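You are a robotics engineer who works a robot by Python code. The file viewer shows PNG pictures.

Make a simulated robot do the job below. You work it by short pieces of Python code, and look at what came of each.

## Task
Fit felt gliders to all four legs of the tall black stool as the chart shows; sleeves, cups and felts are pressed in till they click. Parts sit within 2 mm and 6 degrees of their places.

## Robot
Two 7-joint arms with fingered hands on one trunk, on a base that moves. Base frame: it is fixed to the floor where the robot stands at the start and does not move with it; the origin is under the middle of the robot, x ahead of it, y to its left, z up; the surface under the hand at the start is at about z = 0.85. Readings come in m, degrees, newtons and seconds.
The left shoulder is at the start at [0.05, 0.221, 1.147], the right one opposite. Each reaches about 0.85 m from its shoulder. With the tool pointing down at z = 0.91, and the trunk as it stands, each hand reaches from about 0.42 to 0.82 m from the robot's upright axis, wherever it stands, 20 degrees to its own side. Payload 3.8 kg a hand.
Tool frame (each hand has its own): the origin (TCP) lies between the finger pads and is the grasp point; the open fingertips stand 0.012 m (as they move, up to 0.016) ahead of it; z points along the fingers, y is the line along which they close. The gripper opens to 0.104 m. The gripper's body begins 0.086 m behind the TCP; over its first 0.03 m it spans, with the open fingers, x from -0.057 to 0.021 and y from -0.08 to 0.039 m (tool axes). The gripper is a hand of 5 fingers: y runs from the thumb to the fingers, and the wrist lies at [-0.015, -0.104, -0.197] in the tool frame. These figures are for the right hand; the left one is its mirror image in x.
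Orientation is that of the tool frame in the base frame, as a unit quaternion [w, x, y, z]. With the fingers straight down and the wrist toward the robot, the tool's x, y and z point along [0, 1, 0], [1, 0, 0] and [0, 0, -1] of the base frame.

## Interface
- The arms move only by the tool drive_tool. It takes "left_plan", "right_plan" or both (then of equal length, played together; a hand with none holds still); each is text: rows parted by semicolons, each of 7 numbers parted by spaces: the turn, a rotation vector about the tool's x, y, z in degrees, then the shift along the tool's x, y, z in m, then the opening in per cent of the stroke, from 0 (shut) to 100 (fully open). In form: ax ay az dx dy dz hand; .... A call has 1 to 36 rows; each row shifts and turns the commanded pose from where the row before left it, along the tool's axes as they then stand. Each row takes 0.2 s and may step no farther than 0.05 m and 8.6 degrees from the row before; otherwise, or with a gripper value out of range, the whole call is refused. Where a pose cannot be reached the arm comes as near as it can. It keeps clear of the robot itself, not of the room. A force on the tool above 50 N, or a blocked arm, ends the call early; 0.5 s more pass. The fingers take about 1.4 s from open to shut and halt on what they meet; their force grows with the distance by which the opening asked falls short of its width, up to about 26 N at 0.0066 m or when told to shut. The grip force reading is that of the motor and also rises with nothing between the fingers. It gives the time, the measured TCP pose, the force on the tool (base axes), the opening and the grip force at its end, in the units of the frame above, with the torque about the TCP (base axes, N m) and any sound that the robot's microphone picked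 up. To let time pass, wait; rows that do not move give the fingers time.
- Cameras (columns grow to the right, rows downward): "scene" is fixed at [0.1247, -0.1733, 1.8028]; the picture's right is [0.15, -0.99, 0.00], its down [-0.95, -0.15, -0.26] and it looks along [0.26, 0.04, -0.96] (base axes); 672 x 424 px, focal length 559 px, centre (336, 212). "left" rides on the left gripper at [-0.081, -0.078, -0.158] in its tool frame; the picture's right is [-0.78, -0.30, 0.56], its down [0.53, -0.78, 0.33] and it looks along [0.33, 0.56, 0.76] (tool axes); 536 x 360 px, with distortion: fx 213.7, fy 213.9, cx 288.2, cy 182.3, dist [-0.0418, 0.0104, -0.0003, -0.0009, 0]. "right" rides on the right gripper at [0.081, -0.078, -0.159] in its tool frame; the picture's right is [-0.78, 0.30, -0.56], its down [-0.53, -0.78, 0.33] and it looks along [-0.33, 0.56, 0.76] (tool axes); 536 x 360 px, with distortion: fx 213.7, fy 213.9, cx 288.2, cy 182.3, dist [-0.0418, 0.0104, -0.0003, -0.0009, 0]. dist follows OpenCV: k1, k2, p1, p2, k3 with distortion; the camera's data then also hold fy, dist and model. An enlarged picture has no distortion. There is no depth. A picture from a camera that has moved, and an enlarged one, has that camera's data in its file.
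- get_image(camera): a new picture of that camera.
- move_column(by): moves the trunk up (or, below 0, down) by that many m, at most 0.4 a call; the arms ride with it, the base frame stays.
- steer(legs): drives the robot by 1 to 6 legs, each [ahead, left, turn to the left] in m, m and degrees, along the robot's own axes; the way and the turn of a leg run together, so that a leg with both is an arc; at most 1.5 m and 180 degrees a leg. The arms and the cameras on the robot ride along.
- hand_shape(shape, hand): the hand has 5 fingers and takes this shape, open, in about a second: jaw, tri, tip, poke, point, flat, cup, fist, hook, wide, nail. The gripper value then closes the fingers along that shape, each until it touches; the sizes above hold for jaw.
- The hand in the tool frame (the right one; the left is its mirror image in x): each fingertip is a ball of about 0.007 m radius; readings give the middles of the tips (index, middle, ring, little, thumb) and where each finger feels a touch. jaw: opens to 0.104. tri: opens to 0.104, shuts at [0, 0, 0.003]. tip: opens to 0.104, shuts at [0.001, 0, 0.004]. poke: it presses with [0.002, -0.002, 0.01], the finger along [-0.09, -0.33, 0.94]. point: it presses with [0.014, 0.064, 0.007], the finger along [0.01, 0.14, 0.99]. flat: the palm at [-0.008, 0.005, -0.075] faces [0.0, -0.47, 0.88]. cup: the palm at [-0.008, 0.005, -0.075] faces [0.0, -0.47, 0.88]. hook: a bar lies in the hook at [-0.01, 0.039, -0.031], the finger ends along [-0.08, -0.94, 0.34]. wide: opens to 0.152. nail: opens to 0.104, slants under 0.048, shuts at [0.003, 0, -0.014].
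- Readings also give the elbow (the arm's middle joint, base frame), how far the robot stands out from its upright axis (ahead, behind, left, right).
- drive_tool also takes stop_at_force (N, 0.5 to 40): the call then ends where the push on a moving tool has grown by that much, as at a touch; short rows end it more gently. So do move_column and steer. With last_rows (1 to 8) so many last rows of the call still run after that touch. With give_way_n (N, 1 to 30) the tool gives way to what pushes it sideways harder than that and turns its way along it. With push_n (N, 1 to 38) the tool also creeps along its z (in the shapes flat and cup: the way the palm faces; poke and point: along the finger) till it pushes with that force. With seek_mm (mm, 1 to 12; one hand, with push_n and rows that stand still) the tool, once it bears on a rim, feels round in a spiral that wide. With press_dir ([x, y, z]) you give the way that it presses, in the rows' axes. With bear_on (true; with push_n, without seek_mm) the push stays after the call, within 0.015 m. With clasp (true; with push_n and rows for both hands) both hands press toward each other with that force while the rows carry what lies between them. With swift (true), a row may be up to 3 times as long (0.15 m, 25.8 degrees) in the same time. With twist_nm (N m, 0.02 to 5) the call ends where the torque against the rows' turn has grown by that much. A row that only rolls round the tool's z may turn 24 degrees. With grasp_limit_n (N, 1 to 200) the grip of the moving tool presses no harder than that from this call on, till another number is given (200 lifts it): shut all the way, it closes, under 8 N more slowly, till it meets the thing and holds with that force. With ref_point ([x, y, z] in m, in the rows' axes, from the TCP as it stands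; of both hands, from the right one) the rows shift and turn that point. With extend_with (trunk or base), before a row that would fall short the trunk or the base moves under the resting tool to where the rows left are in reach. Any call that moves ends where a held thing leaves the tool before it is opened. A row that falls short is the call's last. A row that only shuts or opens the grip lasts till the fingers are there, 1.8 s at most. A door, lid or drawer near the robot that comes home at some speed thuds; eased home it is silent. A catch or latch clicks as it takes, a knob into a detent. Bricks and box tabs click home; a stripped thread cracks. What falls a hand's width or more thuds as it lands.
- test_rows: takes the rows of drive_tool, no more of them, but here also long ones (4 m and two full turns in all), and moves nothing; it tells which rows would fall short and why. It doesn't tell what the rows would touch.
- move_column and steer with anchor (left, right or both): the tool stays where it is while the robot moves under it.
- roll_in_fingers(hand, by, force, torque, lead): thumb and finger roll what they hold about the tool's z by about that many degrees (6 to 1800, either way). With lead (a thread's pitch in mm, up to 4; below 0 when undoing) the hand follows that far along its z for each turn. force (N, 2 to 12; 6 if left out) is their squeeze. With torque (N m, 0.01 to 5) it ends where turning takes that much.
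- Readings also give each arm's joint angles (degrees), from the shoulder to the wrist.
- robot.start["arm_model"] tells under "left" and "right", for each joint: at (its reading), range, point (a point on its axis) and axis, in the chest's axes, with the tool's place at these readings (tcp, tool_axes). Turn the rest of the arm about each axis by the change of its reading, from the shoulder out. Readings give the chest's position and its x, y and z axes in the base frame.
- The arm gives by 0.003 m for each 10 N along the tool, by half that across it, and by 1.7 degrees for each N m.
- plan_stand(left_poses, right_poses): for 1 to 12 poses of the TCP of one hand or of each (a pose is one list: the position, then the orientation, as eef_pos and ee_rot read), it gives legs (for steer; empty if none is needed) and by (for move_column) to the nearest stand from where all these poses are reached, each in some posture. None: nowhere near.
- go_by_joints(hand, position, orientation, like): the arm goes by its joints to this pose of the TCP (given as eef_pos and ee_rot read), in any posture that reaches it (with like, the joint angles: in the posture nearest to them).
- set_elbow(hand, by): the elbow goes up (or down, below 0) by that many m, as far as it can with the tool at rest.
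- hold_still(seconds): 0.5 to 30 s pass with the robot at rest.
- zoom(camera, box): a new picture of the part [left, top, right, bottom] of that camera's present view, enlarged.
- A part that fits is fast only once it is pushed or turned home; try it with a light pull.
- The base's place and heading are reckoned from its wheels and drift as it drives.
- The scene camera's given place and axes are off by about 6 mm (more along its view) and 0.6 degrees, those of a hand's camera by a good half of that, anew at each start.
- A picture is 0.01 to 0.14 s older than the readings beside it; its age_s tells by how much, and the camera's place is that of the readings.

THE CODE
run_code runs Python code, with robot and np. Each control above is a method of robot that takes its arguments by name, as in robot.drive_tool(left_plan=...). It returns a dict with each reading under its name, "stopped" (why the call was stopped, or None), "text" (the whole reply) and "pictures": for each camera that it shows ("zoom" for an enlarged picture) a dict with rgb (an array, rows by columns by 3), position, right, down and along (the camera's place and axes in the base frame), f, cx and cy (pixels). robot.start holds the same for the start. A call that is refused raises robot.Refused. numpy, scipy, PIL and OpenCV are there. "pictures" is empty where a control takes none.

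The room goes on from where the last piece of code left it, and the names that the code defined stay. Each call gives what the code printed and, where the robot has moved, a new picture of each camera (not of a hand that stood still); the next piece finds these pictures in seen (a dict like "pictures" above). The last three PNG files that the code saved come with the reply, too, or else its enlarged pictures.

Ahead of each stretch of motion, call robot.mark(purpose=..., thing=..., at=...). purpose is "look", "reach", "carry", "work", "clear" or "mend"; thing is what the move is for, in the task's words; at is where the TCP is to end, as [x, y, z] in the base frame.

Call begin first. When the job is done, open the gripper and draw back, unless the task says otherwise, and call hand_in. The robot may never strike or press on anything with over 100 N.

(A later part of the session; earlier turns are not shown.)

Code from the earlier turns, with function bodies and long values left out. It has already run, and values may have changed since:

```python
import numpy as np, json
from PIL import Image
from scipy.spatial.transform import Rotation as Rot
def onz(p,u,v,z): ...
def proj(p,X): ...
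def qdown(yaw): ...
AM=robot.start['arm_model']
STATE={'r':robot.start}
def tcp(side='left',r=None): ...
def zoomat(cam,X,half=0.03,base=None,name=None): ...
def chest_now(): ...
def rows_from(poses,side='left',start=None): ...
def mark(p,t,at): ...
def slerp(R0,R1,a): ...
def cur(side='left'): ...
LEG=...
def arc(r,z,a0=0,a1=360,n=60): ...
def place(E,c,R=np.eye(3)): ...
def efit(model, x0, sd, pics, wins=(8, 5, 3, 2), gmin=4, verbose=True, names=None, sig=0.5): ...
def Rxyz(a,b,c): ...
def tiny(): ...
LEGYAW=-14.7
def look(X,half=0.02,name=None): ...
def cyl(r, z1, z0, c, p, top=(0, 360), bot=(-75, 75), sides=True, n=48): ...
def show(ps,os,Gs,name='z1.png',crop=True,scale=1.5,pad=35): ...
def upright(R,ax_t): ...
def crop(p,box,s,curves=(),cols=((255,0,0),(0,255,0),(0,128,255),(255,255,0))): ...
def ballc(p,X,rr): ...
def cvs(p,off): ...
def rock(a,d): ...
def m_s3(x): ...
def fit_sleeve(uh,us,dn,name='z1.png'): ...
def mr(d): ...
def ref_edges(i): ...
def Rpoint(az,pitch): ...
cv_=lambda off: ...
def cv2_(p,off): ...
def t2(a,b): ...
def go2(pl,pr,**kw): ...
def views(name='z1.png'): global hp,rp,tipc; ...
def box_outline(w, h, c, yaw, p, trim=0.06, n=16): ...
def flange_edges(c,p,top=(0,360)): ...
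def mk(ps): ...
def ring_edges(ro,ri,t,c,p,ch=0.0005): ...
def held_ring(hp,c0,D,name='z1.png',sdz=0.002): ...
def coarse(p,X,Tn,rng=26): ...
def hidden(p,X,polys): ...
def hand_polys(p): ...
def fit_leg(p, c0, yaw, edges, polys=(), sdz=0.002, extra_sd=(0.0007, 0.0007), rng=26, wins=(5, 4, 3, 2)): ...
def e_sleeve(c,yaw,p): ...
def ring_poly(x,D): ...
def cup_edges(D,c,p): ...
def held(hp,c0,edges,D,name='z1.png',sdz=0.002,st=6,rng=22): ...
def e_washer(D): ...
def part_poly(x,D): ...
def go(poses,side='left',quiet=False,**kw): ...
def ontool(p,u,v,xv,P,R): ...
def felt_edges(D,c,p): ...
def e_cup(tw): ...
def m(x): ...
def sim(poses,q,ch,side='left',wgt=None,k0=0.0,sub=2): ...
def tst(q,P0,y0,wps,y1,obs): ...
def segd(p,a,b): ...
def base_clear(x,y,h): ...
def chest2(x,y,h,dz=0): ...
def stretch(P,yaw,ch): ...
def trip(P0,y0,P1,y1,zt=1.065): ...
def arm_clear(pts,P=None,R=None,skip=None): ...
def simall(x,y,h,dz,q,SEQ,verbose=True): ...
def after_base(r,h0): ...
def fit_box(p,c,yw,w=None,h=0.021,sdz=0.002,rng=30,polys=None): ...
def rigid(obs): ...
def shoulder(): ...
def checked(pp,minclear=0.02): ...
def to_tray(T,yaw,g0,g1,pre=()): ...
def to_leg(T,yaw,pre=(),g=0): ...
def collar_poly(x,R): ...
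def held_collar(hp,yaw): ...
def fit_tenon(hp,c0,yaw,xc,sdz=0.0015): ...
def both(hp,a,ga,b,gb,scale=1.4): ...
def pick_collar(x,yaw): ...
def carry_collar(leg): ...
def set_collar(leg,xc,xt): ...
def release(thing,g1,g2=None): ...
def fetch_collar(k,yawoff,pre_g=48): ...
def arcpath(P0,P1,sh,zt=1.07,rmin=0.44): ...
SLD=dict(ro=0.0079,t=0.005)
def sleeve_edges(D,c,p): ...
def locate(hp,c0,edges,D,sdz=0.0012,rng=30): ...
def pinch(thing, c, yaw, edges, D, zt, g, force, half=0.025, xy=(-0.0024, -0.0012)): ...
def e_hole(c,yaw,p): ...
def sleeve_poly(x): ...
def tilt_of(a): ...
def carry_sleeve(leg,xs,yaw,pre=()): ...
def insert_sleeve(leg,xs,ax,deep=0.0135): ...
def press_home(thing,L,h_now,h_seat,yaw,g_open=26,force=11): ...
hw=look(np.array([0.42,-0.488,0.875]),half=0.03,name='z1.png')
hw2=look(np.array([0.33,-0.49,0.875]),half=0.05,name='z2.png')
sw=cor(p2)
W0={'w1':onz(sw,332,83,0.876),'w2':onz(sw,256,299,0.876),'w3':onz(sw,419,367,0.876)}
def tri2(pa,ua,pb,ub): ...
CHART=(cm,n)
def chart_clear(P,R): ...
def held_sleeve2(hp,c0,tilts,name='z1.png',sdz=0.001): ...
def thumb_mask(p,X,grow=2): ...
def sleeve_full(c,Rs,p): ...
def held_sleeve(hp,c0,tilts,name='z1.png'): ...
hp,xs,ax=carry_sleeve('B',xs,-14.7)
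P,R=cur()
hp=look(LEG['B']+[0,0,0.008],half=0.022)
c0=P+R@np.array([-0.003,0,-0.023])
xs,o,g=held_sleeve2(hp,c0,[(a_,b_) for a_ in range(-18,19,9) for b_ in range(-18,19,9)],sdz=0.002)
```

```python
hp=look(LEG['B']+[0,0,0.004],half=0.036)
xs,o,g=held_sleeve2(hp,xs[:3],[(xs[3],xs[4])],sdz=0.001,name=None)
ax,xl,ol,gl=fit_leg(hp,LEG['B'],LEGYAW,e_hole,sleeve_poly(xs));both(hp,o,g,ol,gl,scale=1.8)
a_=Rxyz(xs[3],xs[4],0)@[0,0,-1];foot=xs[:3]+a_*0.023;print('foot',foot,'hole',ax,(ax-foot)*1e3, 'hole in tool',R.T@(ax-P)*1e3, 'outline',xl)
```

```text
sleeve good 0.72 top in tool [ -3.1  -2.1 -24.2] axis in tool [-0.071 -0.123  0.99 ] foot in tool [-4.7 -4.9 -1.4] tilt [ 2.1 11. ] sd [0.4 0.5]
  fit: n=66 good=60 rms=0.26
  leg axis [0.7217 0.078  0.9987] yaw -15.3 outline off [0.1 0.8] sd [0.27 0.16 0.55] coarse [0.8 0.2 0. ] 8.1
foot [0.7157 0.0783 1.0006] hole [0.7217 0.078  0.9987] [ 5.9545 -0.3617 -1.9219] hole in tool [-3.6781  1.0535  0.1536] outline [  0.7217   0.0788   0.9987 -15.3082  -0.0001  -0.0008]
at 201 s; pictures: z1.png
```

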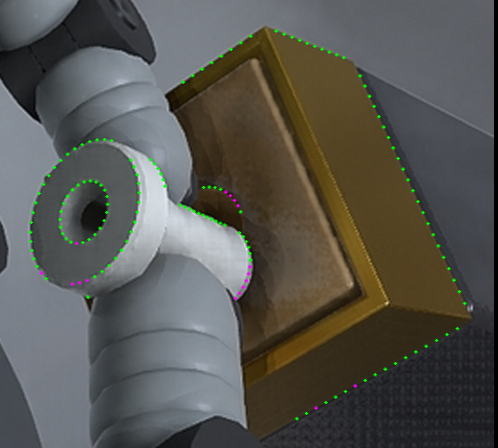

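```python
P,R=cur();Rn=upright(R,R.T@a_);ft=R.T@(foot-P);T0=ax-Rn@ft;Th=T0+[0,0,0.008]
mark('mend','white sleeve',Th)
pp=[(P+[0,0,0.004],R,0)]+[(P+[0,0,0.004]+(Th-P-[0,0,0.004])*b,slerp(R,Rn,b),0) for b in (0.3,0.7,1.0)]
r=go(checked(pp,minclear=0.0))
top_t=R.T@(xs[:3]-P);P,R=cur()
hp=look(LEG['B']+[0,0,0.008],half=0.036)
xs,o,g=held_sleeve2(hp,P+R@top_t,[(0,0),(0,6),(0,-6),(5,0),(-5,0),(0,-12)],sdz=0.001,name=None)
ax,xl,ol,gl=fit_leg(hp,ax,LEGYAW,e_hole,sleeve_poly(xs));both(hp,o,g,ol,gl,scale=1.8)
a_=Rxyz(xs[3],xs[4],0)@[0,0,-1];foot=xs[:3]+a_*0.023;print('foot',foot,'hole',ax,(ax-foot)*1e3)
```

```text
plan: 4 rows, clear 0.091 A2, err 0.0003, end elbow [0.29 0.21 1.16]
t=202.2  pos [0.7271, 0.0812, 1.0068] F [0.  0.4 0.2] w 0.0042 ff 5.0 q [51, 50, -38, 71, 50, -54, 8] elb [0.29 0.21 1.16] res [-0.6 -0.2  0.6]
   {'left_touch': [[-4.6, 3.2, -13.5], None, None, None, [-2.9, -6.8, -15.4]]}
  sleeve good 0.79 top in tool [ -3.6  -2.6 -24.3] axis in tool [-0.067 -0.126  0.99 ] foot in tool [-5.1 -5.5 -1.5] tilt [0.2 0.1] sd [0.4 0.4]
  sleeve good 0.75 top in tool [ -3.6  -2.6 -24.4] axis in tool [-0.067 -0.127  0.99 ] foot in tool [-5.2 -5.6 -1.6] tilt [0.3 0.2] sd [0.4 0.5]
  sleeve good 0.73 top in tool [ -3.6  -2.6 -24.3] axis in tool [-0.066 -0.123  0.99 ] foot in tool [-5.1 -5.4 -1.6] tilt [ 0.3 -0.1] sd [0.4 0.5]
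  fit: n=87 good=85 rms=0.16
  leg axis [0.7221 0.0781 0.9984] yaw -15.2 outline off [0.2 0.5] sd [0.27 0.12 0.43] coarse [0.4 0.4 0. ] 8.7
foot [0.7209 0.0777 1.007 ] hole [0.7221 0.0781 0.9984] [ 1.2706  0.419  -8.5876]
at 202 s; pictures: scene, left, z1.png
```

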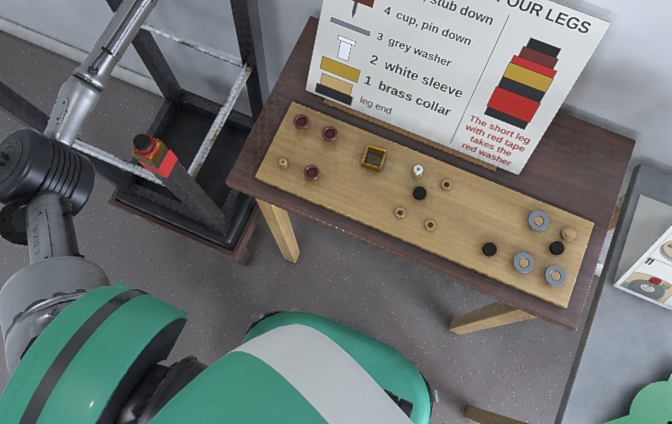

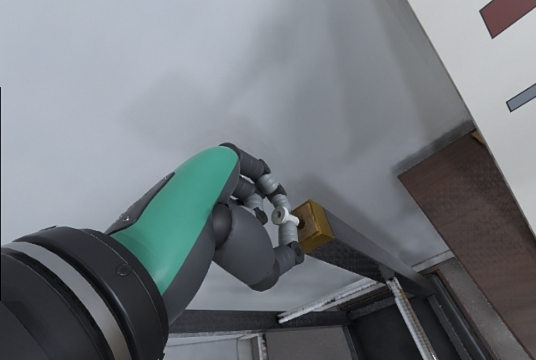

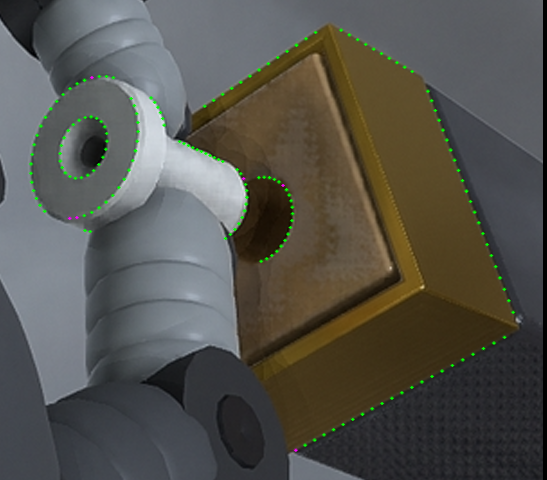

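```python
P,R=cur();T0=P+np.array([0.00085,0.00015,-0.0078]);LEG['B']=ax.copy();mark('work','white sleeve',T0-[0,0,0.004])
r=go([(T0+[0,0,z],R,0) for z in (0.005,0.003,0.0015,0.0,-0.0012,-0.0025,-0.004)],stop_at_force=1.6);print('depth',(T0[2]-tcp()[0][2])*1e3)
top_t=R.T@(xs[:3]-P);P,R=cur()
hp=look(LEG['B']+[0,0,0.006],half=0.036)
xs,o,g=held_sleeve2(hp,P+R@top_t,[(0,0),(0,6),(0,-6),(5,0),(-5,0)],sdz=0.001,name=None)
ax,xl,ol,gl=fit_leg(hp,ax,LEGYAW,e_hole,sleeve_poly(xs));both(hp,o,g,ol,gl,scale=1.8)
a_=Rxyz(xs[3],xs[4],0)@[0,0,-1];foot=xs[:3]+a_*0.023;print('foot',foot,'hole',ax,(ax-foot)*1e3)
hz=look(LEG['B']+[0,0,0.006],half=0.018);Image.fromarray(hz['rgb']).resize((1072,720),Image.LANCZOS).save('z2.png')
```

```text
t=203.9  pos [0.7272, 0.0812, 0.9961] F [-0.5 -0.1  1.3] w 0.0042 ff 4.8 q [50, 50, -38, 70, 50, -53, 8] elb [0.29 0.21 1.16] res [-1.2 -0.3  1.4]
   {'left_touch': [[-4.1, 3.2, -14.5], None, None, None, [-3.7, -7.6, -13.3]]}
depth 2.60142941525765
  sleeve good 0.66 top in tool [ -3.1  -2.4 -24. ] axis in tool [-0.098 -0.119  0.988] foot in tool [-5.4 -5.1 -1.3] tilt [-1.6  0.2] sd [0.5 0.7]
  sleeve good 0.66 top in tool [ -3.2  -2.4 -24.2] axis in tool [-0.096 -0.129  0.987] foot in tool [-5.4 -5.4 -1.5] tilt [-1.3  0.8] sd [0.5 0.6]
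  sleeve good 0.66 top in tool [ -3.1  -2.3 -24. ] axis in tool [-0.099 -0.12   0.988] foot in tool [-5.4 -5.1 -1.2] tilt [-1.6  0.3] sd [0.5 0.6]
  fit: n=56 good=56 rms=0.09
  leg axis [0.7222 0.0784 0.9987] yaw -15.2 outline off [-0. -0.] sd [0.31 0.14 0.47] coarse [0.4 0.4 0. ] 12.2
foot [0.7217 0.0775 0.9955] hole [0.7222 0.0784 0.9987] [0.5    0.9548 3.2174]
at 204 s; pictures: scene, left, z1.png, z2.png
```

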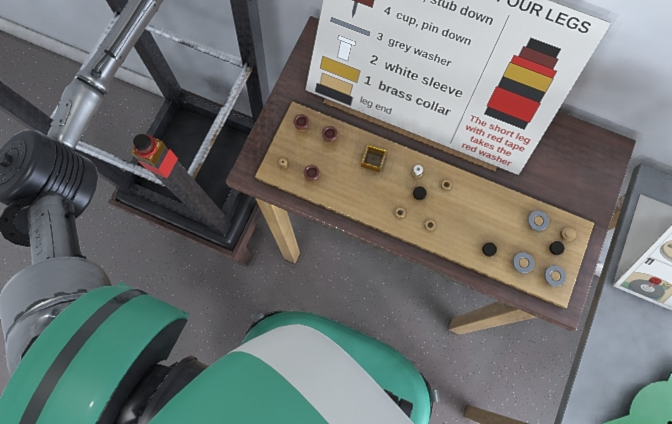

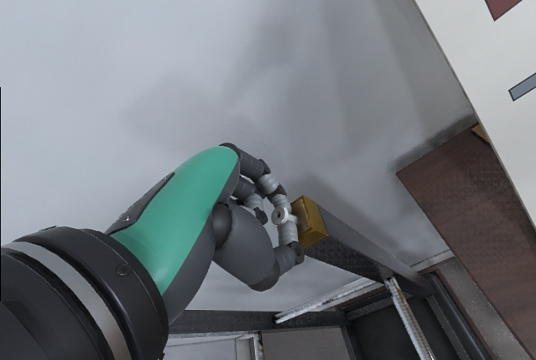

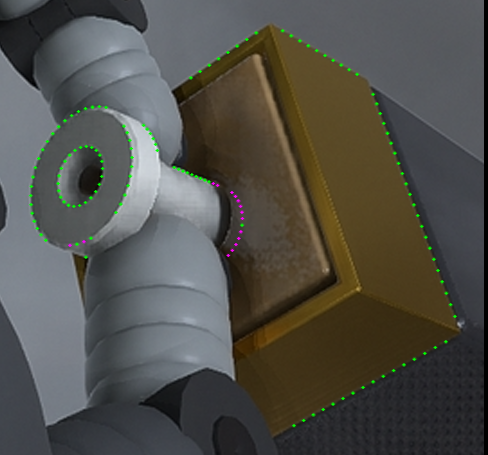

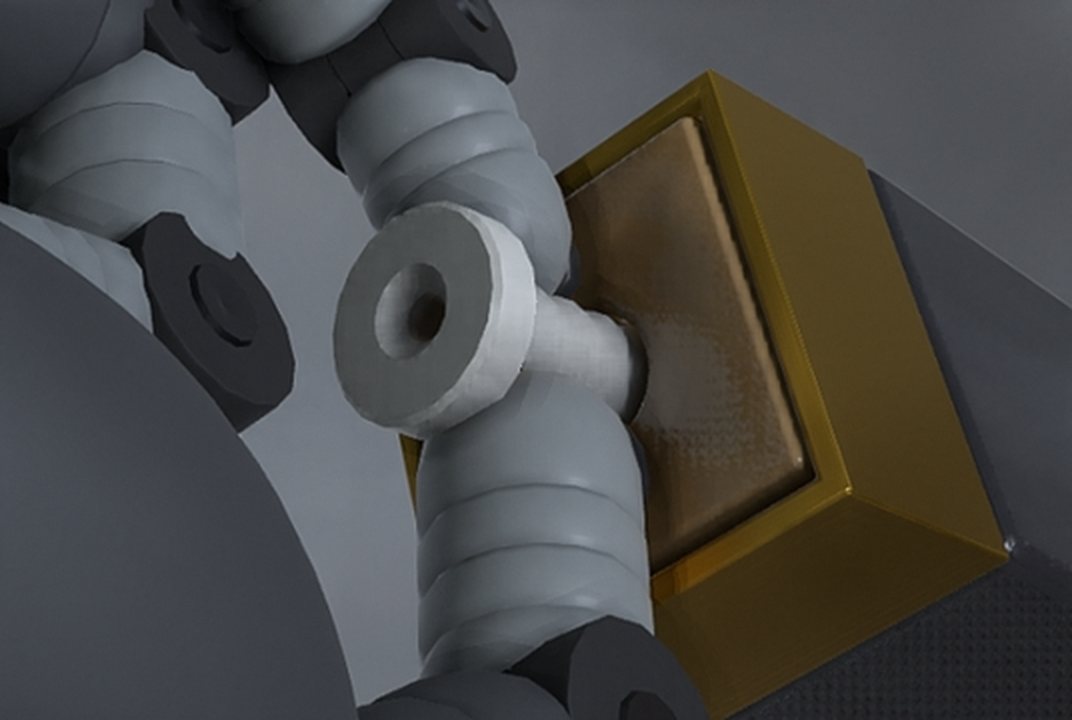

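```python
P,R=cur();mark('work','white sleeve',P)
r=go([(P+[0,0,0.0003],R,g_) for g_ in (8,11,14,17,21,26)])
hz=look(LEG['B']+[0,0,0.006],half=0.022);Image.fromarray(hz['rgb']).resize((1072,720),Image.LANCZOS).save('z2.png')
```

```text
t=206.0  pos [0.7273, 0.0812, 0.996] F [0.03 0.   0.64] w 0.0331 ff 0.1 q [50, 50, -38, 70, 50, -53, 8] elb [0.29 0.21 1.16] res [-0.8 -0.2  0.5]
   {'left_touch': [None, None, None, None, [2.1, -22.1, -8.3]]}
at 206 s; pictures: scene, left, z2.png
```

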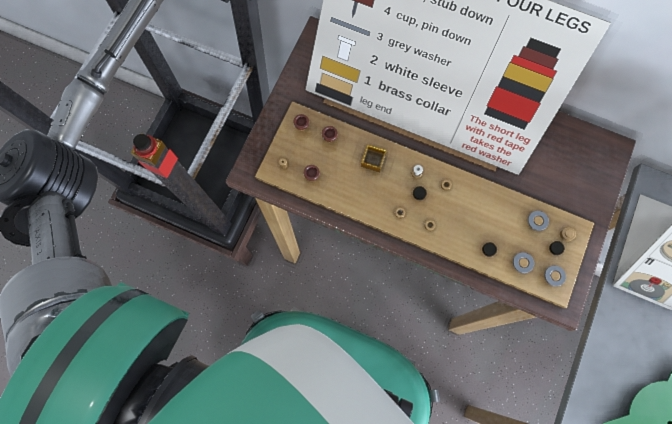

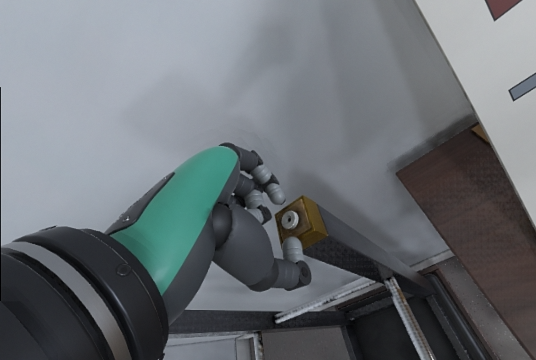

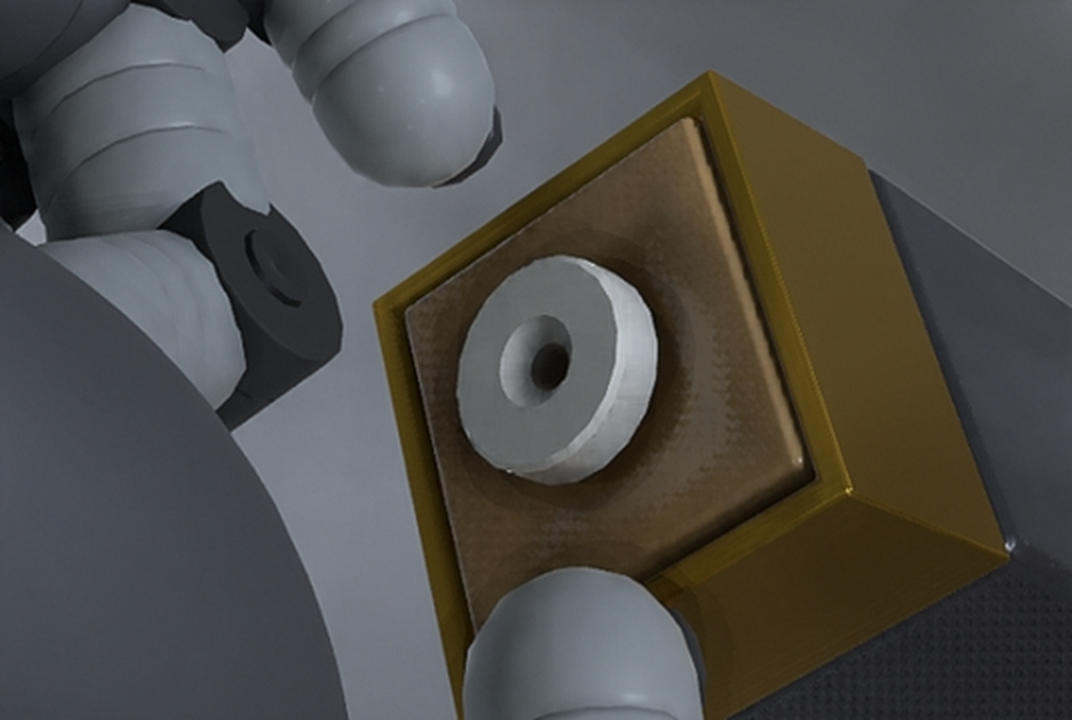

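```python
LEG['B']=np.array([0.7221,0.0781,0.9986])
x,o,g=locate(hz,LEG['B']+[0,0,0.007],sleeve_edges,SLD,sdz=0.002);print('flange over leg',x-LEG['B'])
r=press_home('white sleeve',LEG['B'],0.008,0.0053,-14.7);tiny()
```

```text
part at [0.7226 0.0783 1.0049] sd [0.49 0.27 0.59] coarse [-0.1 -0.1  0. ] 5.0 good 91/101
flange over leg [0.0005 0.0002 0.0063]
t=209.3  pos [0.7241, 0.0808, 0.9961] F [-1.3 -1.9  9.1] w 0.0 ff 14.9 q [55, 46, -38, 61, 56, -60, 2] elb [0.31 0.19 1.17] res [0.3 0.1 4.5]
   {'heard': 'snap'}
  above seat -1.8 mm [-0.0055, 0.003, -0.0151] [-0.0024, -0.0064, -0.0161]
at 209 s; pictures: scene, left
```

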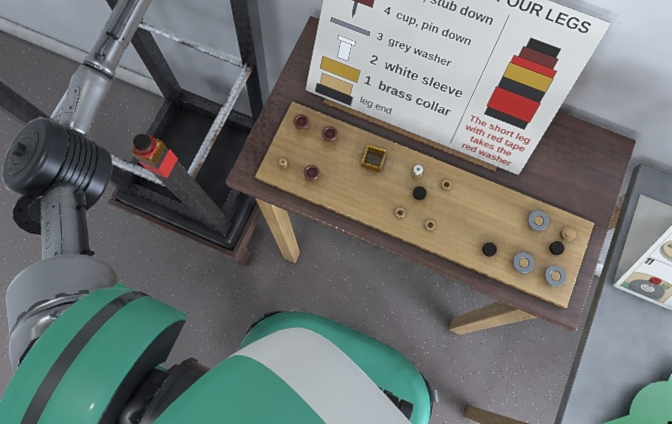

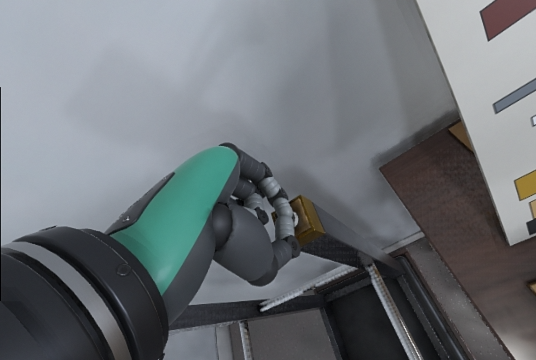

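```python
WG0={'ro':0.0174,'ri':0.0086,'t':0.003}
WASH={}
def wedges(D,c,p): return ring_edges(D['ro'],D['ri'],D['t'],c,p,ch=0.0004)
# scene only first
for k in W0:
    c=W0[k]
    m=lambda x:[place([arc(x[2],0,n=60)],np.r_[x[:2],c[2]])]
    x,C,G=efit(m,np.r_[c[:2],0.0174],[.002,.002,.001],[sw],wins=(5,3,2),gmin=3,verbose=False);print(k,x,G[0].mean());W0[k]=np.r_[x[:2],c[2]]
for k,uv in [('w1',(94,229)),('w2',(358,233)),('w3',(436,72))]:
    X,e=tri2(sw,proj(sw,W0[k])[0],hw2,uv);print(k,X,e);WASH[k]=X
out=[]
for k,p in [('w1',hw),('w2',hw2),('w3',hw2)]:
    c=WASH[k];c=c+coarse(p,*place(wedges(WG0,c,p),c),12)[0]
    m=lambda x:[place(wedges({'ro':x[3],'ri':x[4],'t':x[5]},c,p),x[:3])]
    x,C,G=efit(m,np.r_[c,0.0174,0.0086,0.003],[.002,.002,.0001,.001,.001,.001],[p],wins=(6,4,3,2),gmin=2.5);print(k,x,C);out.append((p,m(x)[0],G[0]))
show([o_[0] for o_ in out],[o_[1] for o_ in out],[o_[2] for o_ in out],scale=2)
```

```text
w1 [ 0.4137 -0.4862  0.0173] 0.9333333333333333
w2 [ 0.3365 -0.4658  0.0174] 0.9833333333333333
w3 [ 0.3222 -0.5198  0.0173] 0.8833333333333333
w1 [ 0.4147 -0.4869  0.8738] 0.000580313536435163
w2 [ 0.337  -0.4665  0.8738] 9.842390360181911e-06
w3 [ 0.3227 -0.5206  0.8742] 0.00016339408103622957
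  fit: n=72 good=46 rms=0.30
w1 [ 0.4156 -0.4879  0.8738  0.0176  0.0088  0.0028] [0.0001 0.0002 0.0001 0.0002 0.0002 0.0004]
  fit: n=72 good=62 rms=0.39
w2 [ 0.3374 -0.467   0.8738  0.0178  0.0087  0.0033] [0.0001 0.0002 0.0001 0.0001 0.0002 0.0006]
  fit: n=72 good=50 rms=0.38
w3 [ 0.3229 -0.5219  0.8742  0.0171  0.009   0.0031] [0.0001 0.0003 0.0001 0.0002 0.0002 0.0005]
at 209 s; pictures: z1.png
```

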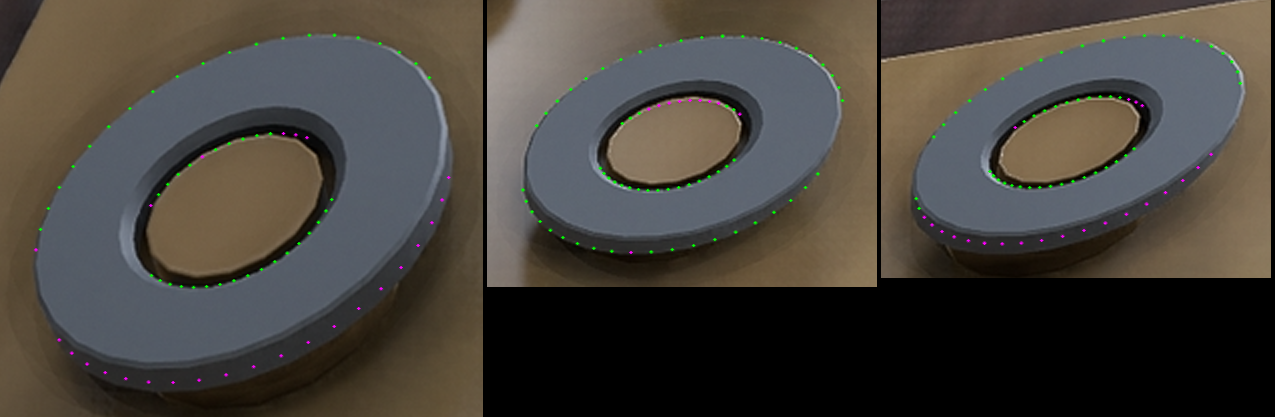

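```python
WG={'ro':0.0174,'ri':0.0086,'t':0.0038}
WASH={'w1':np.array([0.4148,-0.4870,0.8740]),'w2':np.array([0.3371,-0.4665,0.8740]),'w3':np.array([0.3227,-0.5208,0.8740])}
def wedges(D,c,p):
    ro,ri,t=D['ro'],D['ri'],D['t'];ch=0.0005
    return cyl(ro,-ch,-ch,c,p,top=(100,260),bot=None,sides=False,n=64)+cyl(ro,0,-t+ch,c,p,top=None,bot=(-75,75),sides=False,n=64)+cyl(ri+0.001,0,0,c,p,top=(110,250),bot=None,sides=False)+cyl(ro-ch,0,0,c,p,top=(-70,70),bot=None,sides=False,n=32)
def checked(pp,minclear=0.02):
    o=sim(pp,STATE['r']['left_joint angles'],chest_now());cl=min(arm_clear(a[1],b[0],b[1]) for a,b in zip(o,pp));err=max(a[2] for a in o)
    cc=min([min(chart_clear(p[0],p[1])) for p in pp if p[0][1]<0.03]+[9])
    print('  plan: %d rows, clear %.3f %s, chart %.3f, err %.4f, end elbow'%(len(pp),*cl,cc,err),o[-1][1][3].round(2))
    assert len(pp)<=36 and cl[0]>minclear and err<0.002 and cc>0.015,'path not safe'
    return pp
def hover(thing,c,yaw,g0,g1,up=0.012,h=0.014,zt=-0.014):
    R=qdown(yaw);T=c+[0,0,h]-R@np.array([-0.0024,-0.0012,0]);mark('reach',thing,T+[0,0,zt-h])
    P,Rc=cur();pre=[(P+[0,0,up],Rc,g0)] if up else []
    return go(to_tray(T,yaw,g0,g1,pre))
c=WASH['w1'];yaw=-65
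r=hover('grey washer',c,yaw,0,46)
hp=look(c,half=0.032);x,o,g=locate(hp,c,wedges,WG);show([hp],[o],[g],scale=1.5,pad=60)
```

```text
plan: 22 rows, clear 0.042 B12, chart 0.013, err 0.0003, end elbow [ 0.28 -0.08  1.11]
Traceback (most recent call last):
  File "code138", line 17, in <module>
    r=hover('grey washer',c,yaw,0,46)
  File "code138", line 15, in hover
    return go(to_tray(T,yaw,g0,g1,pre))
              ~~~~~~~^^^^^^^^^^^^^^^^^
  File "code103", line 11, in to_tray
    return checked(list(pre)+path(arcpath(st[0],T,shoulder()),yaw,g0,g1,start=st,blend=0.07,vmax=0.042,ywin=(0.05,0.9),gwin=(0.1,0.8)))
  File "code138", line 10, in checked
    assert len(pp)<=36 and cl[0]>minclear and err<0.002 and cc>0.015,'path not safe'
           ^^^^^^^^^^^^^^^^^^^^^^^^^^^^^^^^^^^^^^^^^^^^^^^^^^^^^^^^^
AssertionError: path not safe
at 209 s; pictures: none, as the robot has not moved
```

```python
arcpath0=arcpath
def arcpath(P0,P1,sh,zt=1.07,rmin=0.44):
    w=arcpath0(P0,P1,sh,zt,rmin);cm,n=CHART;nh=np.r_[n[:2],0]/(n[:2]@n[:2])
    rev=P0[2]>0.96
    for i in range(1,len(w)-2):
        if w[i][1]<0.06:
            d=(w[i]-cm)@n
            if d<0.095: w[i]=w[i]+nh*(0.095-d)
    return w
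r=hover('grey washer',c,yaw,0,46)
hp=look(c,half=0.032);x,o,g=locate(hp,c,wedges,WG);show([hp],[o],[g],scale=1.5,pad=60)
```

```text
plan: 23 rows, clear 0.040 B12, chart 0.034, err 0.0002, end elbow [ 0.28 -0.08  1.11]
t=214.4  pos [0.4184, -0.4872, 0.8863] F [ 0.  -0.9 -0.7] w 0.0482 ff 0.1 q [66, -5, -88, 59, 52, -46, 22] elb [ 0.31 -0.07  1.15] res [ 0.9 -0.1 -1.7]
  part at [ 0.4152 -0.4851  0.8758] sd [0.23 0.1  0.39] coarse [1.6 1.6 0. ] 5.6 good 75/78
at 214 s; pictures: scene, left, z1.png
```

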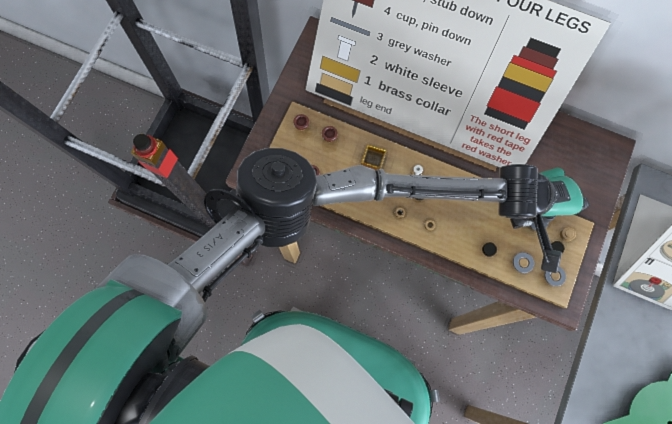

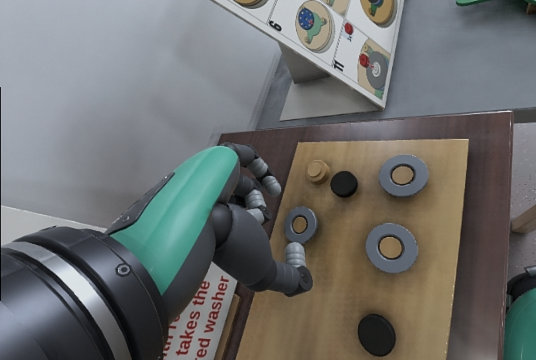

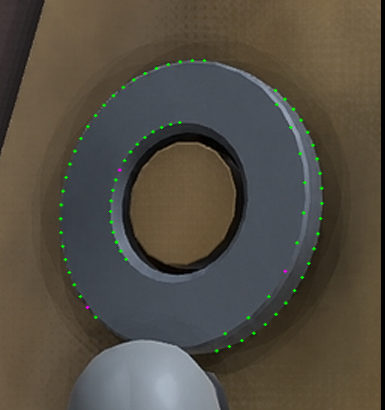

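```python
x=pinch('grey washer',x,yaw,wedges,WG,-0.0148,46,5,half=0.032)
P,R=cur();mark('carry','grey washer',LEG['B']+[0,0,-0.01])
r=go([(P+[0,0,z],R,0) for z in (0.005,0.012,0.02)])
P1,R1=cur();c0=x+(P1-P);hp=look(c0,half=0.032)
xw,o,g=held(hp,c0,wedges,WG)
```

```text
part at [ 0.4143 -0.4858  0.876 ] sd [0.24 0.12 0.36] coarse [-0.8 -0.7  0. ] 2.9 good 69/70
  off before shutting [-0.8  0.3  0. ]
t=216.8  pos [0.4181, -0.4858, 0.8606] F [ 0.33 -0.44 -0.09] w 0.0294 ff 5.2 q [64, -6, -89, 56, 51, -43, 21] elb [ 0.31 -0.08  1.14] res [ 0.4 -0.6 -0.7]
   {'left_touch': [[-1.1, 16.4, -13.2], None, None, None, [-2.8, -17.5, -15.3]]}
t=217.9  pos [0.4183, -0.4844, 0.8823] F [-0.3  0.7 -0.1] w 0.0232 ff 5.1 q [65, -5, -88, 59, 51, -45, 22] elb [ 0.31 -0.07  1.15] res [0.5 1.  1.2]
   {'left_touch': [[-1.6, 11.1, -14.0], None, None, None, [-3.3, -16.5, -7.5]]}
  fit: n=56 good=46 rms=0.36
  part top in tool [ -4.6  -7.6 -13.5] tilt [-10.7   1.4] sd [0.65 0.29 1.02] [1.1 0.8]
at 218 s; pictures: scene, left, z1.png
```

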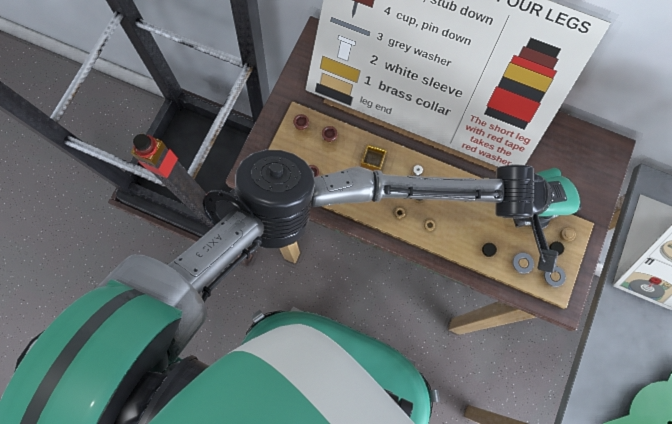

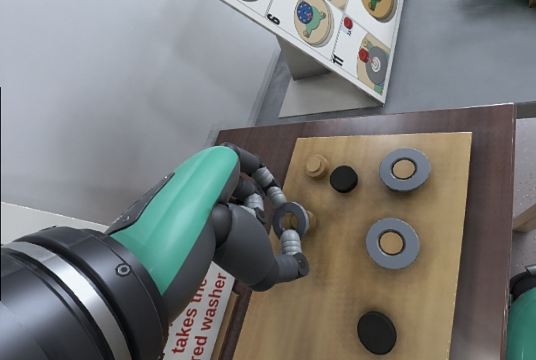

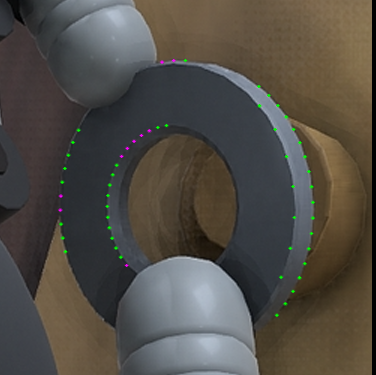

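```python
print(STATE['r']['left_fingertips'])
hz=look(c0,half=0.026);Image.fromarray(hz['rgb']).resize((1072,720),Image.LANCZOS).save('z2.png')
def ring_full(D,c,Rs,p):
    q=dict(p);q['position']=c+Rs.T@(p['position']-c);return wedges(D,c,q)+cyl(D['ri'],0,-D['t'],c,q,top=None,bot=(120,240),sides=False)+cyl(D['ri'],-0.001,0,c,q,top=(-70,70),bot=None,sides=False)
def held_w(hp,c0,D,tilts,name='z1.png',sdz=0.002):
    cands=[];P,R=cur();polys=hand_polys(hp)
    for tx,ty in tilts:
        Rs=Rxyz(tx,ty,0);X,Tn=place(ring_full(D,c0,Rs,hp),c0,Rs);keep=~thumb_mask(hp,X)[0]
        d,q=coarse(hp,X[keep],Tn[keep],24);c=c0+d;E=ring_full(D,c,Rs,hp);keep=~thumb_mask(hp,place(E,c,Rs)[0])[0]
        m=lambda x,E=E,keep=keep:[tuple(a[keep] for a in place(E,x[:3],Rxyz(x[3],x[4],0)))]
        x,C,G=efit(m,np.r_[c,tx,ty],[.002,.002,sdz,8,8],[hp],wins=(7,5,3,2),gmin=2.0,verbose=False)
        cands.append((G[0].sum()/len(keep),x,C,m(x)[0],G[0]))
    cands.sort(key=lambda c:-c[0])
    for sc,x,C,o,g in cands[:2]:
        ax=Rxyz(x[3],x[4],0)@[0,0,-1]
        print('  ring good %.2f top in tool'%sc,(R.T@(x[:3]-P)*1e3).round(1),'axis in tool',(R.T@ax).round(3),'tilt',x[3:].round(1),'sd',C[3:].round(1))
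    _,x,C,o,g=cands[0]
    if name: show([hp],[o],[g],scale=2.0,pad=70,name=name)
    return x,o,g
xw,o,g=held_w(hp,xw[:3],WG,[(a_,b_) for a_ in (-30,-20,-10,0) for b_ in (-15,0,15)])
sz=zoomat('scene',c0,half=0.05,name='z0.png')
```

```text
[[-0.0028, 0.0164, -0.0151], [0.0076, -0.0031, -0.0569], [0.0241, -0.0066, -0.0633], [0.0372, -0.0061, -0.0694], [-0.0023, -0.0207, -0.0157]]
  ring good 0.71 top in tool [ -4.2  -7.1 -12.6] axis in tool [-0.097  0.175  0.98 ] tilt [-11.5   0.9] sd [0.7 0.7]
  ring good 0.64 top in tool [ -4.2  -7.1 -12.5] axis in tool [-0.096  0.173  0.98 ] tilt [-11.4   0.9] sd [0.7 0.7]
at 218 s; pictures: z2.png, z1.png, z0.png
```

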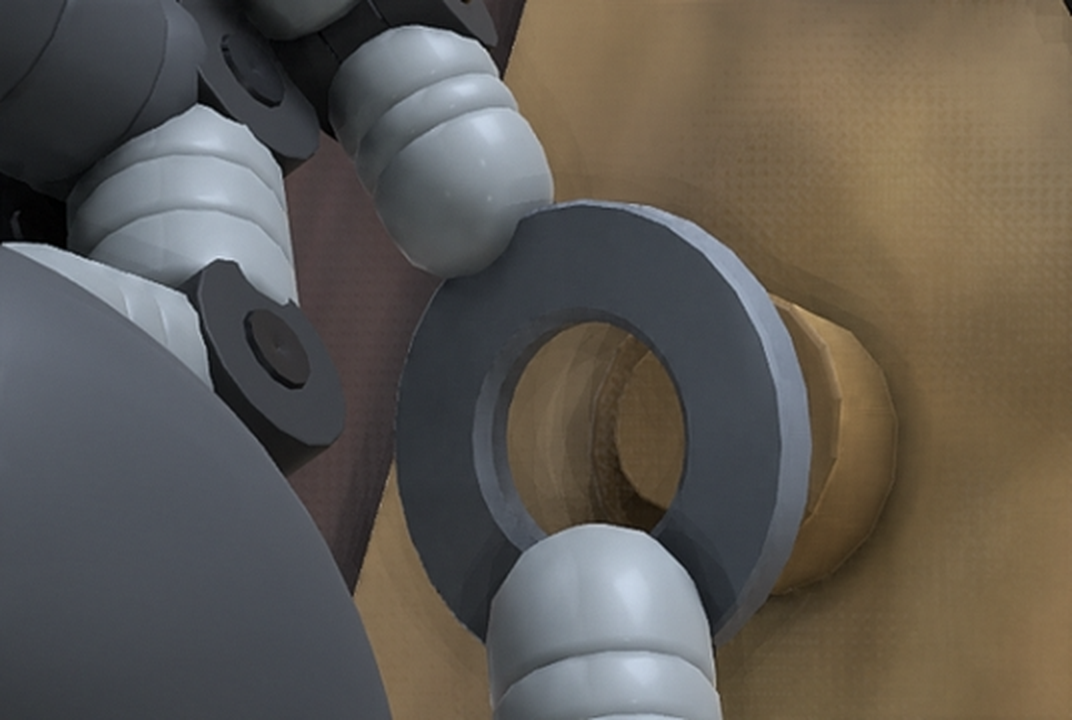

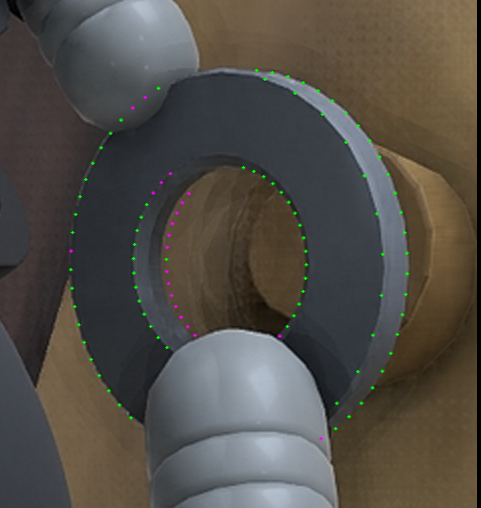

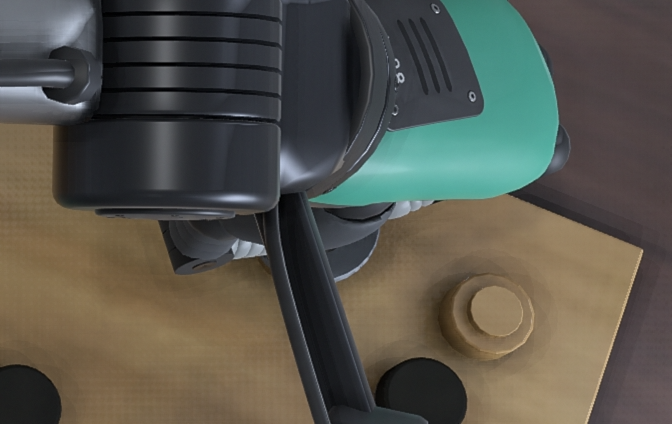

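```python
r=robot.hold_still(seconds=1.5);STATE['r']=r;print(r['left_width'],r['left_finger_force'],r.get('left_touch'),r['left_fingertips'])
hp=look(c0,half=0.032)
xw2,o,g=held_w(hp,xw[:3],WG,[(xw[3],xw[4])])
```

```text
0.0199 4.7 [[-0.0031, 0.0128, -0.0124], None, None, None, [-0.0035, -0.0139, -0.0074]] [[-0.0026, 0.0154, -0.0137], [0.0076, -0.0031, -0.0569], [0.0259, -0.0055, -0.0644], [0.0372, -0.0061, -0.0694], [-0.0033, -0.02, -0.0138]]
  ring good 0.67 top in tool [ -5.1  -6.3 -11.7] axis in tool [-0.105  0.195  0.975] tilt [-12.8   0.8] sd [0.7 0.7]
at 219 s; pictures: scene, left, z1.png
```

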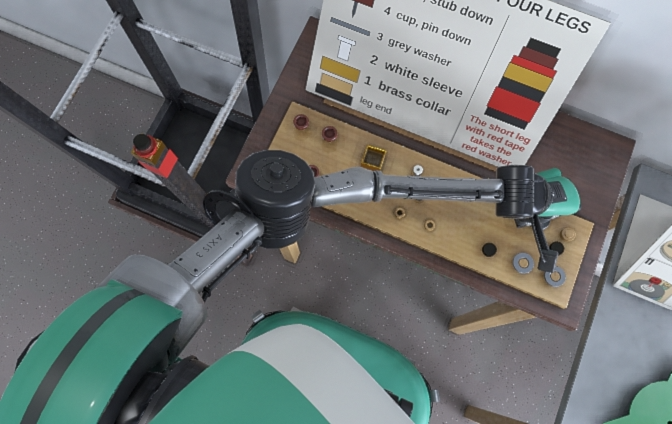

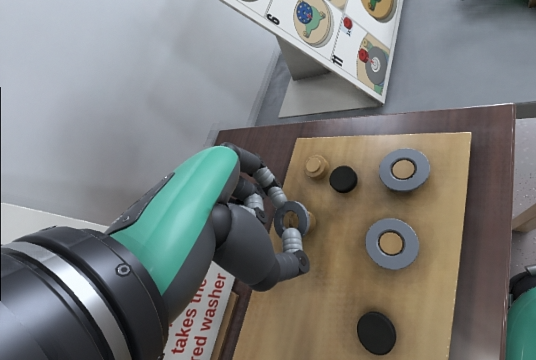

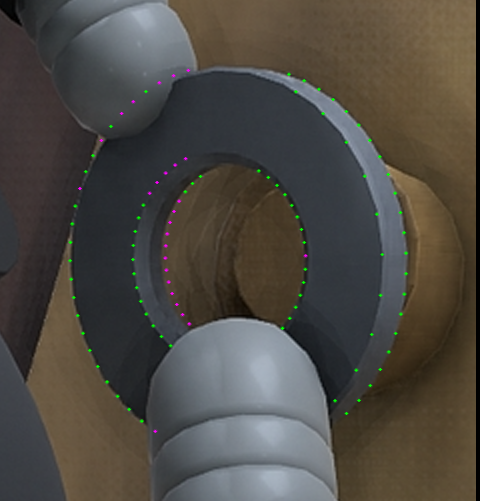

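```python
Pp=np.array([0.4143,-0.4858,0.8755])
he=look(np.array([0.392,-0.54,0.872]),half=0.02);Image.fromarray(he['rgb']).resize((1072,720),Image.LANCZOS).save('z1.png')
hz=look(Pp,half=0.024);Image.fromarray(hz['rgb']).resize((1072,720),Image.LANCZOS).save('z2.png')
r=STATE['r'];print(r['time_s'])
```

```text
219.4
at 219 s; pictures: z1.png, z2.png
```

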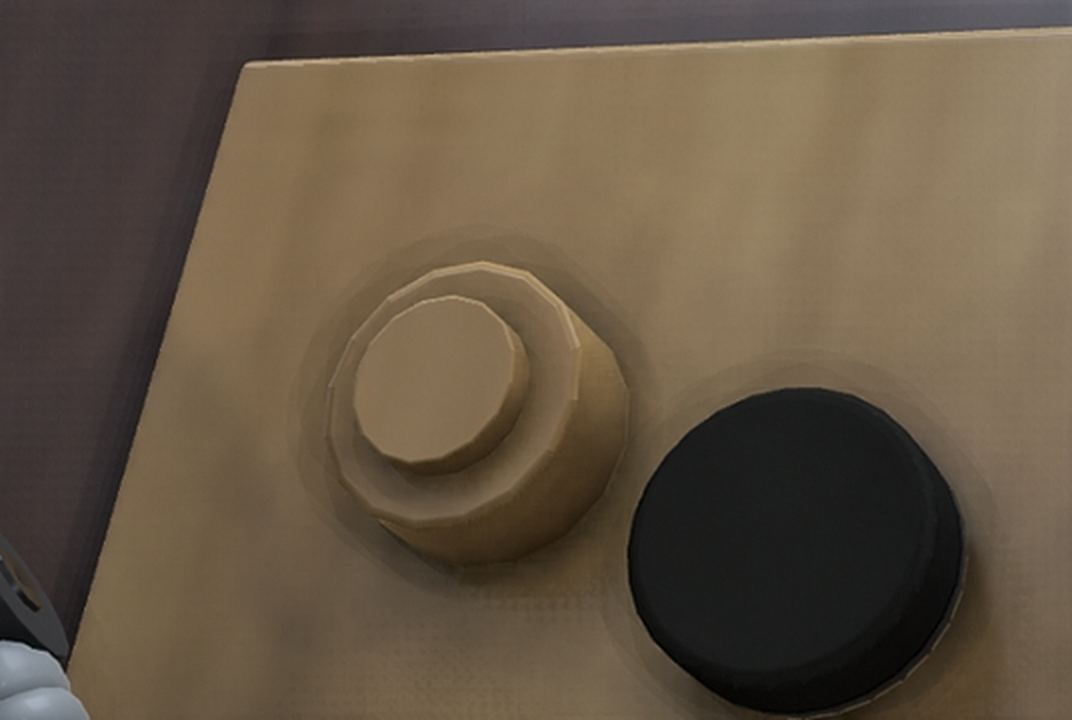

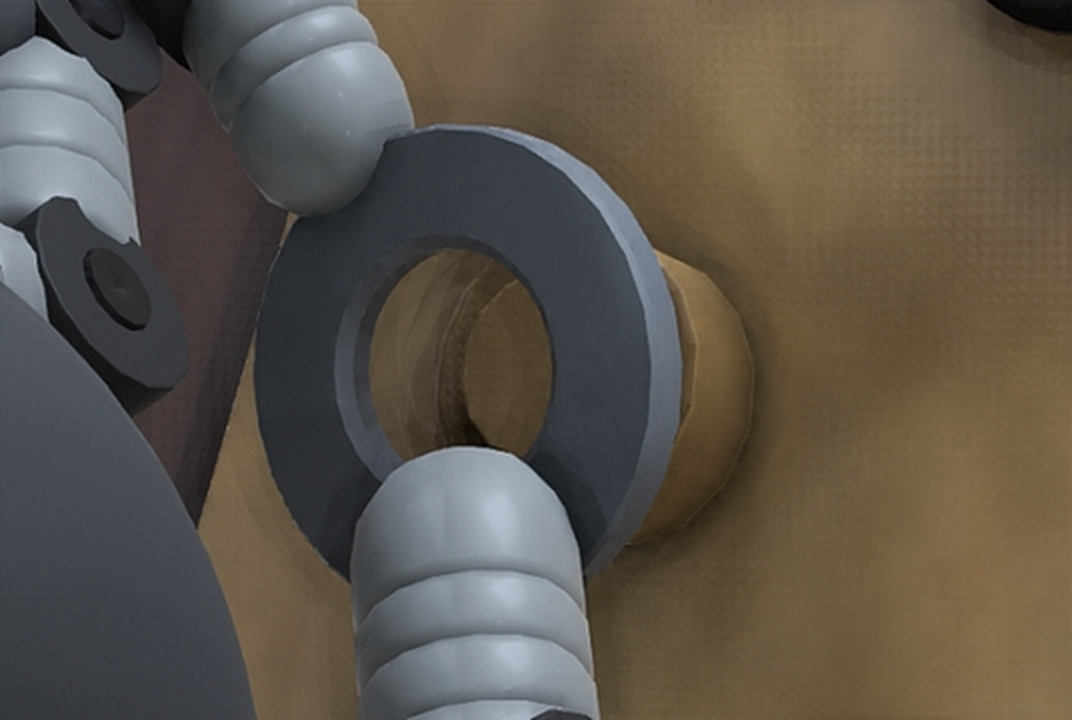

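```python
def peg_edges(c,p,rp,hp_,rb,hb):
    return cyl(rp,0,-hp_,c,p,top=(0,360),bot=(-70,70),sides=False,n=40)+cyl(rb,-hp_,-hp_-hb,c,p,top=(0,360),bot=(-75,75),sides=False,n=48)
ce=onz(he,436/2,379/2,0.8745);print(ce)
m=lambda x:[place(peg_edges(ce,he,*x[3:]),x[:3])]
x,C,G=efit(m,np.r_[ce,0.0074,0.003,0.0125,0.009],[.001,.001,.00005,.001,.001,.001,.002],[he],wins=(8,5,3,2),gmin=1.5);print(x,C);PEG=x[3:];oe=m(x)[0];ge=G[0]
def m2(x):
    c=Pp;return [place(cyl(PEG[0],0,0,c,hz,top=(125,215),bot=None,sides=False,n=90)+cyl(PEG[2],-PEG[1],-PEG[1]-PEG[3],c,hz,top=None,bot=(-60,60),sides=False,n=90)+cyl(PEG[2],-PEG[1],0,c,hz,top=(150,215),bot=None,sides=False,n=60),x)]
c1=np.r_[Pp[:2],0.8745];c1=c1+coarse(hz,*m2(c1)[0],14)[0]
xp,C,G=efit(m2,c1,[.002,.002,.0007],[hz],wins=(6,4,3,2),gmin=1.5);print(xp,C)
show([he,hz],[oe,m2(xp)[0]],[ge,G[0]],scale=2)
```

```text
[ 0.3991 -0.5393  0.8745]
  fit: n=123 good=87 rms=0.48
[ 0.3993 -0.5399  0.8745  0.0074  0.0029  0.0116  0.0102] [0.0001 0.0001 0.     0.     0.0001 0.0001 0.0002]
  fit: n=62 good=55 rms=0.43
[ 0.4134 -0.4856  0.875 ] [0.0003 0.0001 0.0004]
at 219 s; pictures: z1.png
```

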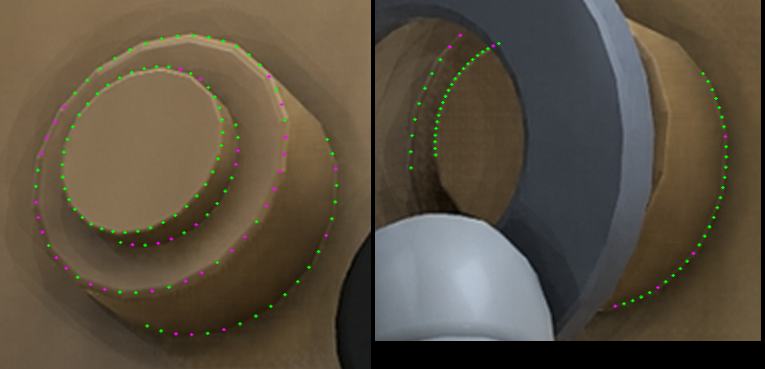

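```python
P,R=cur();a_t=R.T@(Rxyz(xw2[3],xw2[4],0)@[0,0,-1]);bot_t=R.T@(xw2[:3]-P)+a_t*WG['t']
yh=qdown(yaw)[:,1]
def pose_for(tilt,shift,z):
    ad=-(np.sin(np.radians(tilt))*yh+np.cos(np.radians(tilt))*np.array([0,0,1.]))
    a=R@a_t;v=np.cross(a,ad);Rn=Rot.from_rotvec(v/np.linalg.norm(v)*np.arcsin(np.linalg.norm(v))).as_matrix()@R
    return np.r_[xp[:2],z]+shift*yh-Rn@bot_t,Rn
for tl in (4,8,12):
    Pn,Rn=pose_for(tl,0.0005,0.8744)
    pp=[(P+(Pn-P)*b,slerp(R,Rn,b),0) for b in (0.25,0.5,0.75,1)]
    o=sim(pp,STATE['r']['left_joint angles'],chest_now());print(tl,o[-1][0].round(),o[-1][2],o[-1][1][3].round(2),Pn,[(Pn+Rn@np.array(v))[2].round(4) for v in ([-.003,.015,-.006],[-.003,.03,-.006],[0.01,.035,-.028],[0.03,.035,-.03],[0,.052,-.03])],min(chart_clear(Pn,Rn)))
    print(robot.test_rows(left_plan=rows_from(pp,start=cur()))['text'][:300])
print(AM['left']['range'])
```

```text
4 [ 68. -22. -90.  33.  61. -55.   9.] 0.006125102827580094 [ 0.27 -0.14  1.17] [ 0.4208 -0.4864  0.8658] [np.float64(0.8673), np.float64(0.8634), np.float64(0.8845), np.float64(0.8885), np.float64(0.8809)] 0.0266
every row is in reach
left fingertips at the last pose, as now bent (base frame): [[0.425, -0.505, 0.875], [0.427, -0.496, 0.922], [0.443, -0.489, 0.931], [0.453, -0.485, 0.938], [0.41, -0.474, 0.884]]
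8 [ 69. -22. -90.  33.  62. -58.   8.] 0.017276641046395546 [ 0.27 -0.14  1.17] [ 0.4205 -0.4859  0.8656] [np.float64(0.866), np.float64(0.861), np.float64(0.8813), np.float64(0.8853), np.float64(0.8766)] 0.0233
left hand would fall short: row 4 (row 4: joint 2 at its end (1 is at the shoulder); short by 0.004 m and 5.0 degrees; the last pose is in reach with the trunk moved by -0.15 m; with extend_with the robot looks for a place from which the rows are in reach)
left fingertips at the last pose, as now be
12 [ 69. -22. -90.  33.  64. -61.   7.] 0.028616874550899608 [ 0.27 -0.14  1.17] [ 0.4203 -0.4854  0.8654] [np.float64(0.8647), np.float64(0.8588), np.float64(0.8782), np.float64(0.882), np.float64(0.8723)] 0.02
left hand would fall short: row 4 (row 4: joint 2 at its end (1 is at the shoulder); short by 0.004 m and 6.0 degrees; the last pose is in reach with the trunk moved by -0.2 m; with extend_with the robot looks for a place from which the rows are in reach)
left fingertips at the last pose, as now ben
[[-66.0, 170.0], [-23.0, 147.0], [-147.0, 147.0], [2.0, 144.0], [-164.0, 164.0], [-115.0, 115.0], [-172.0, 172.0]]
at 219 s; pictures: scene
```

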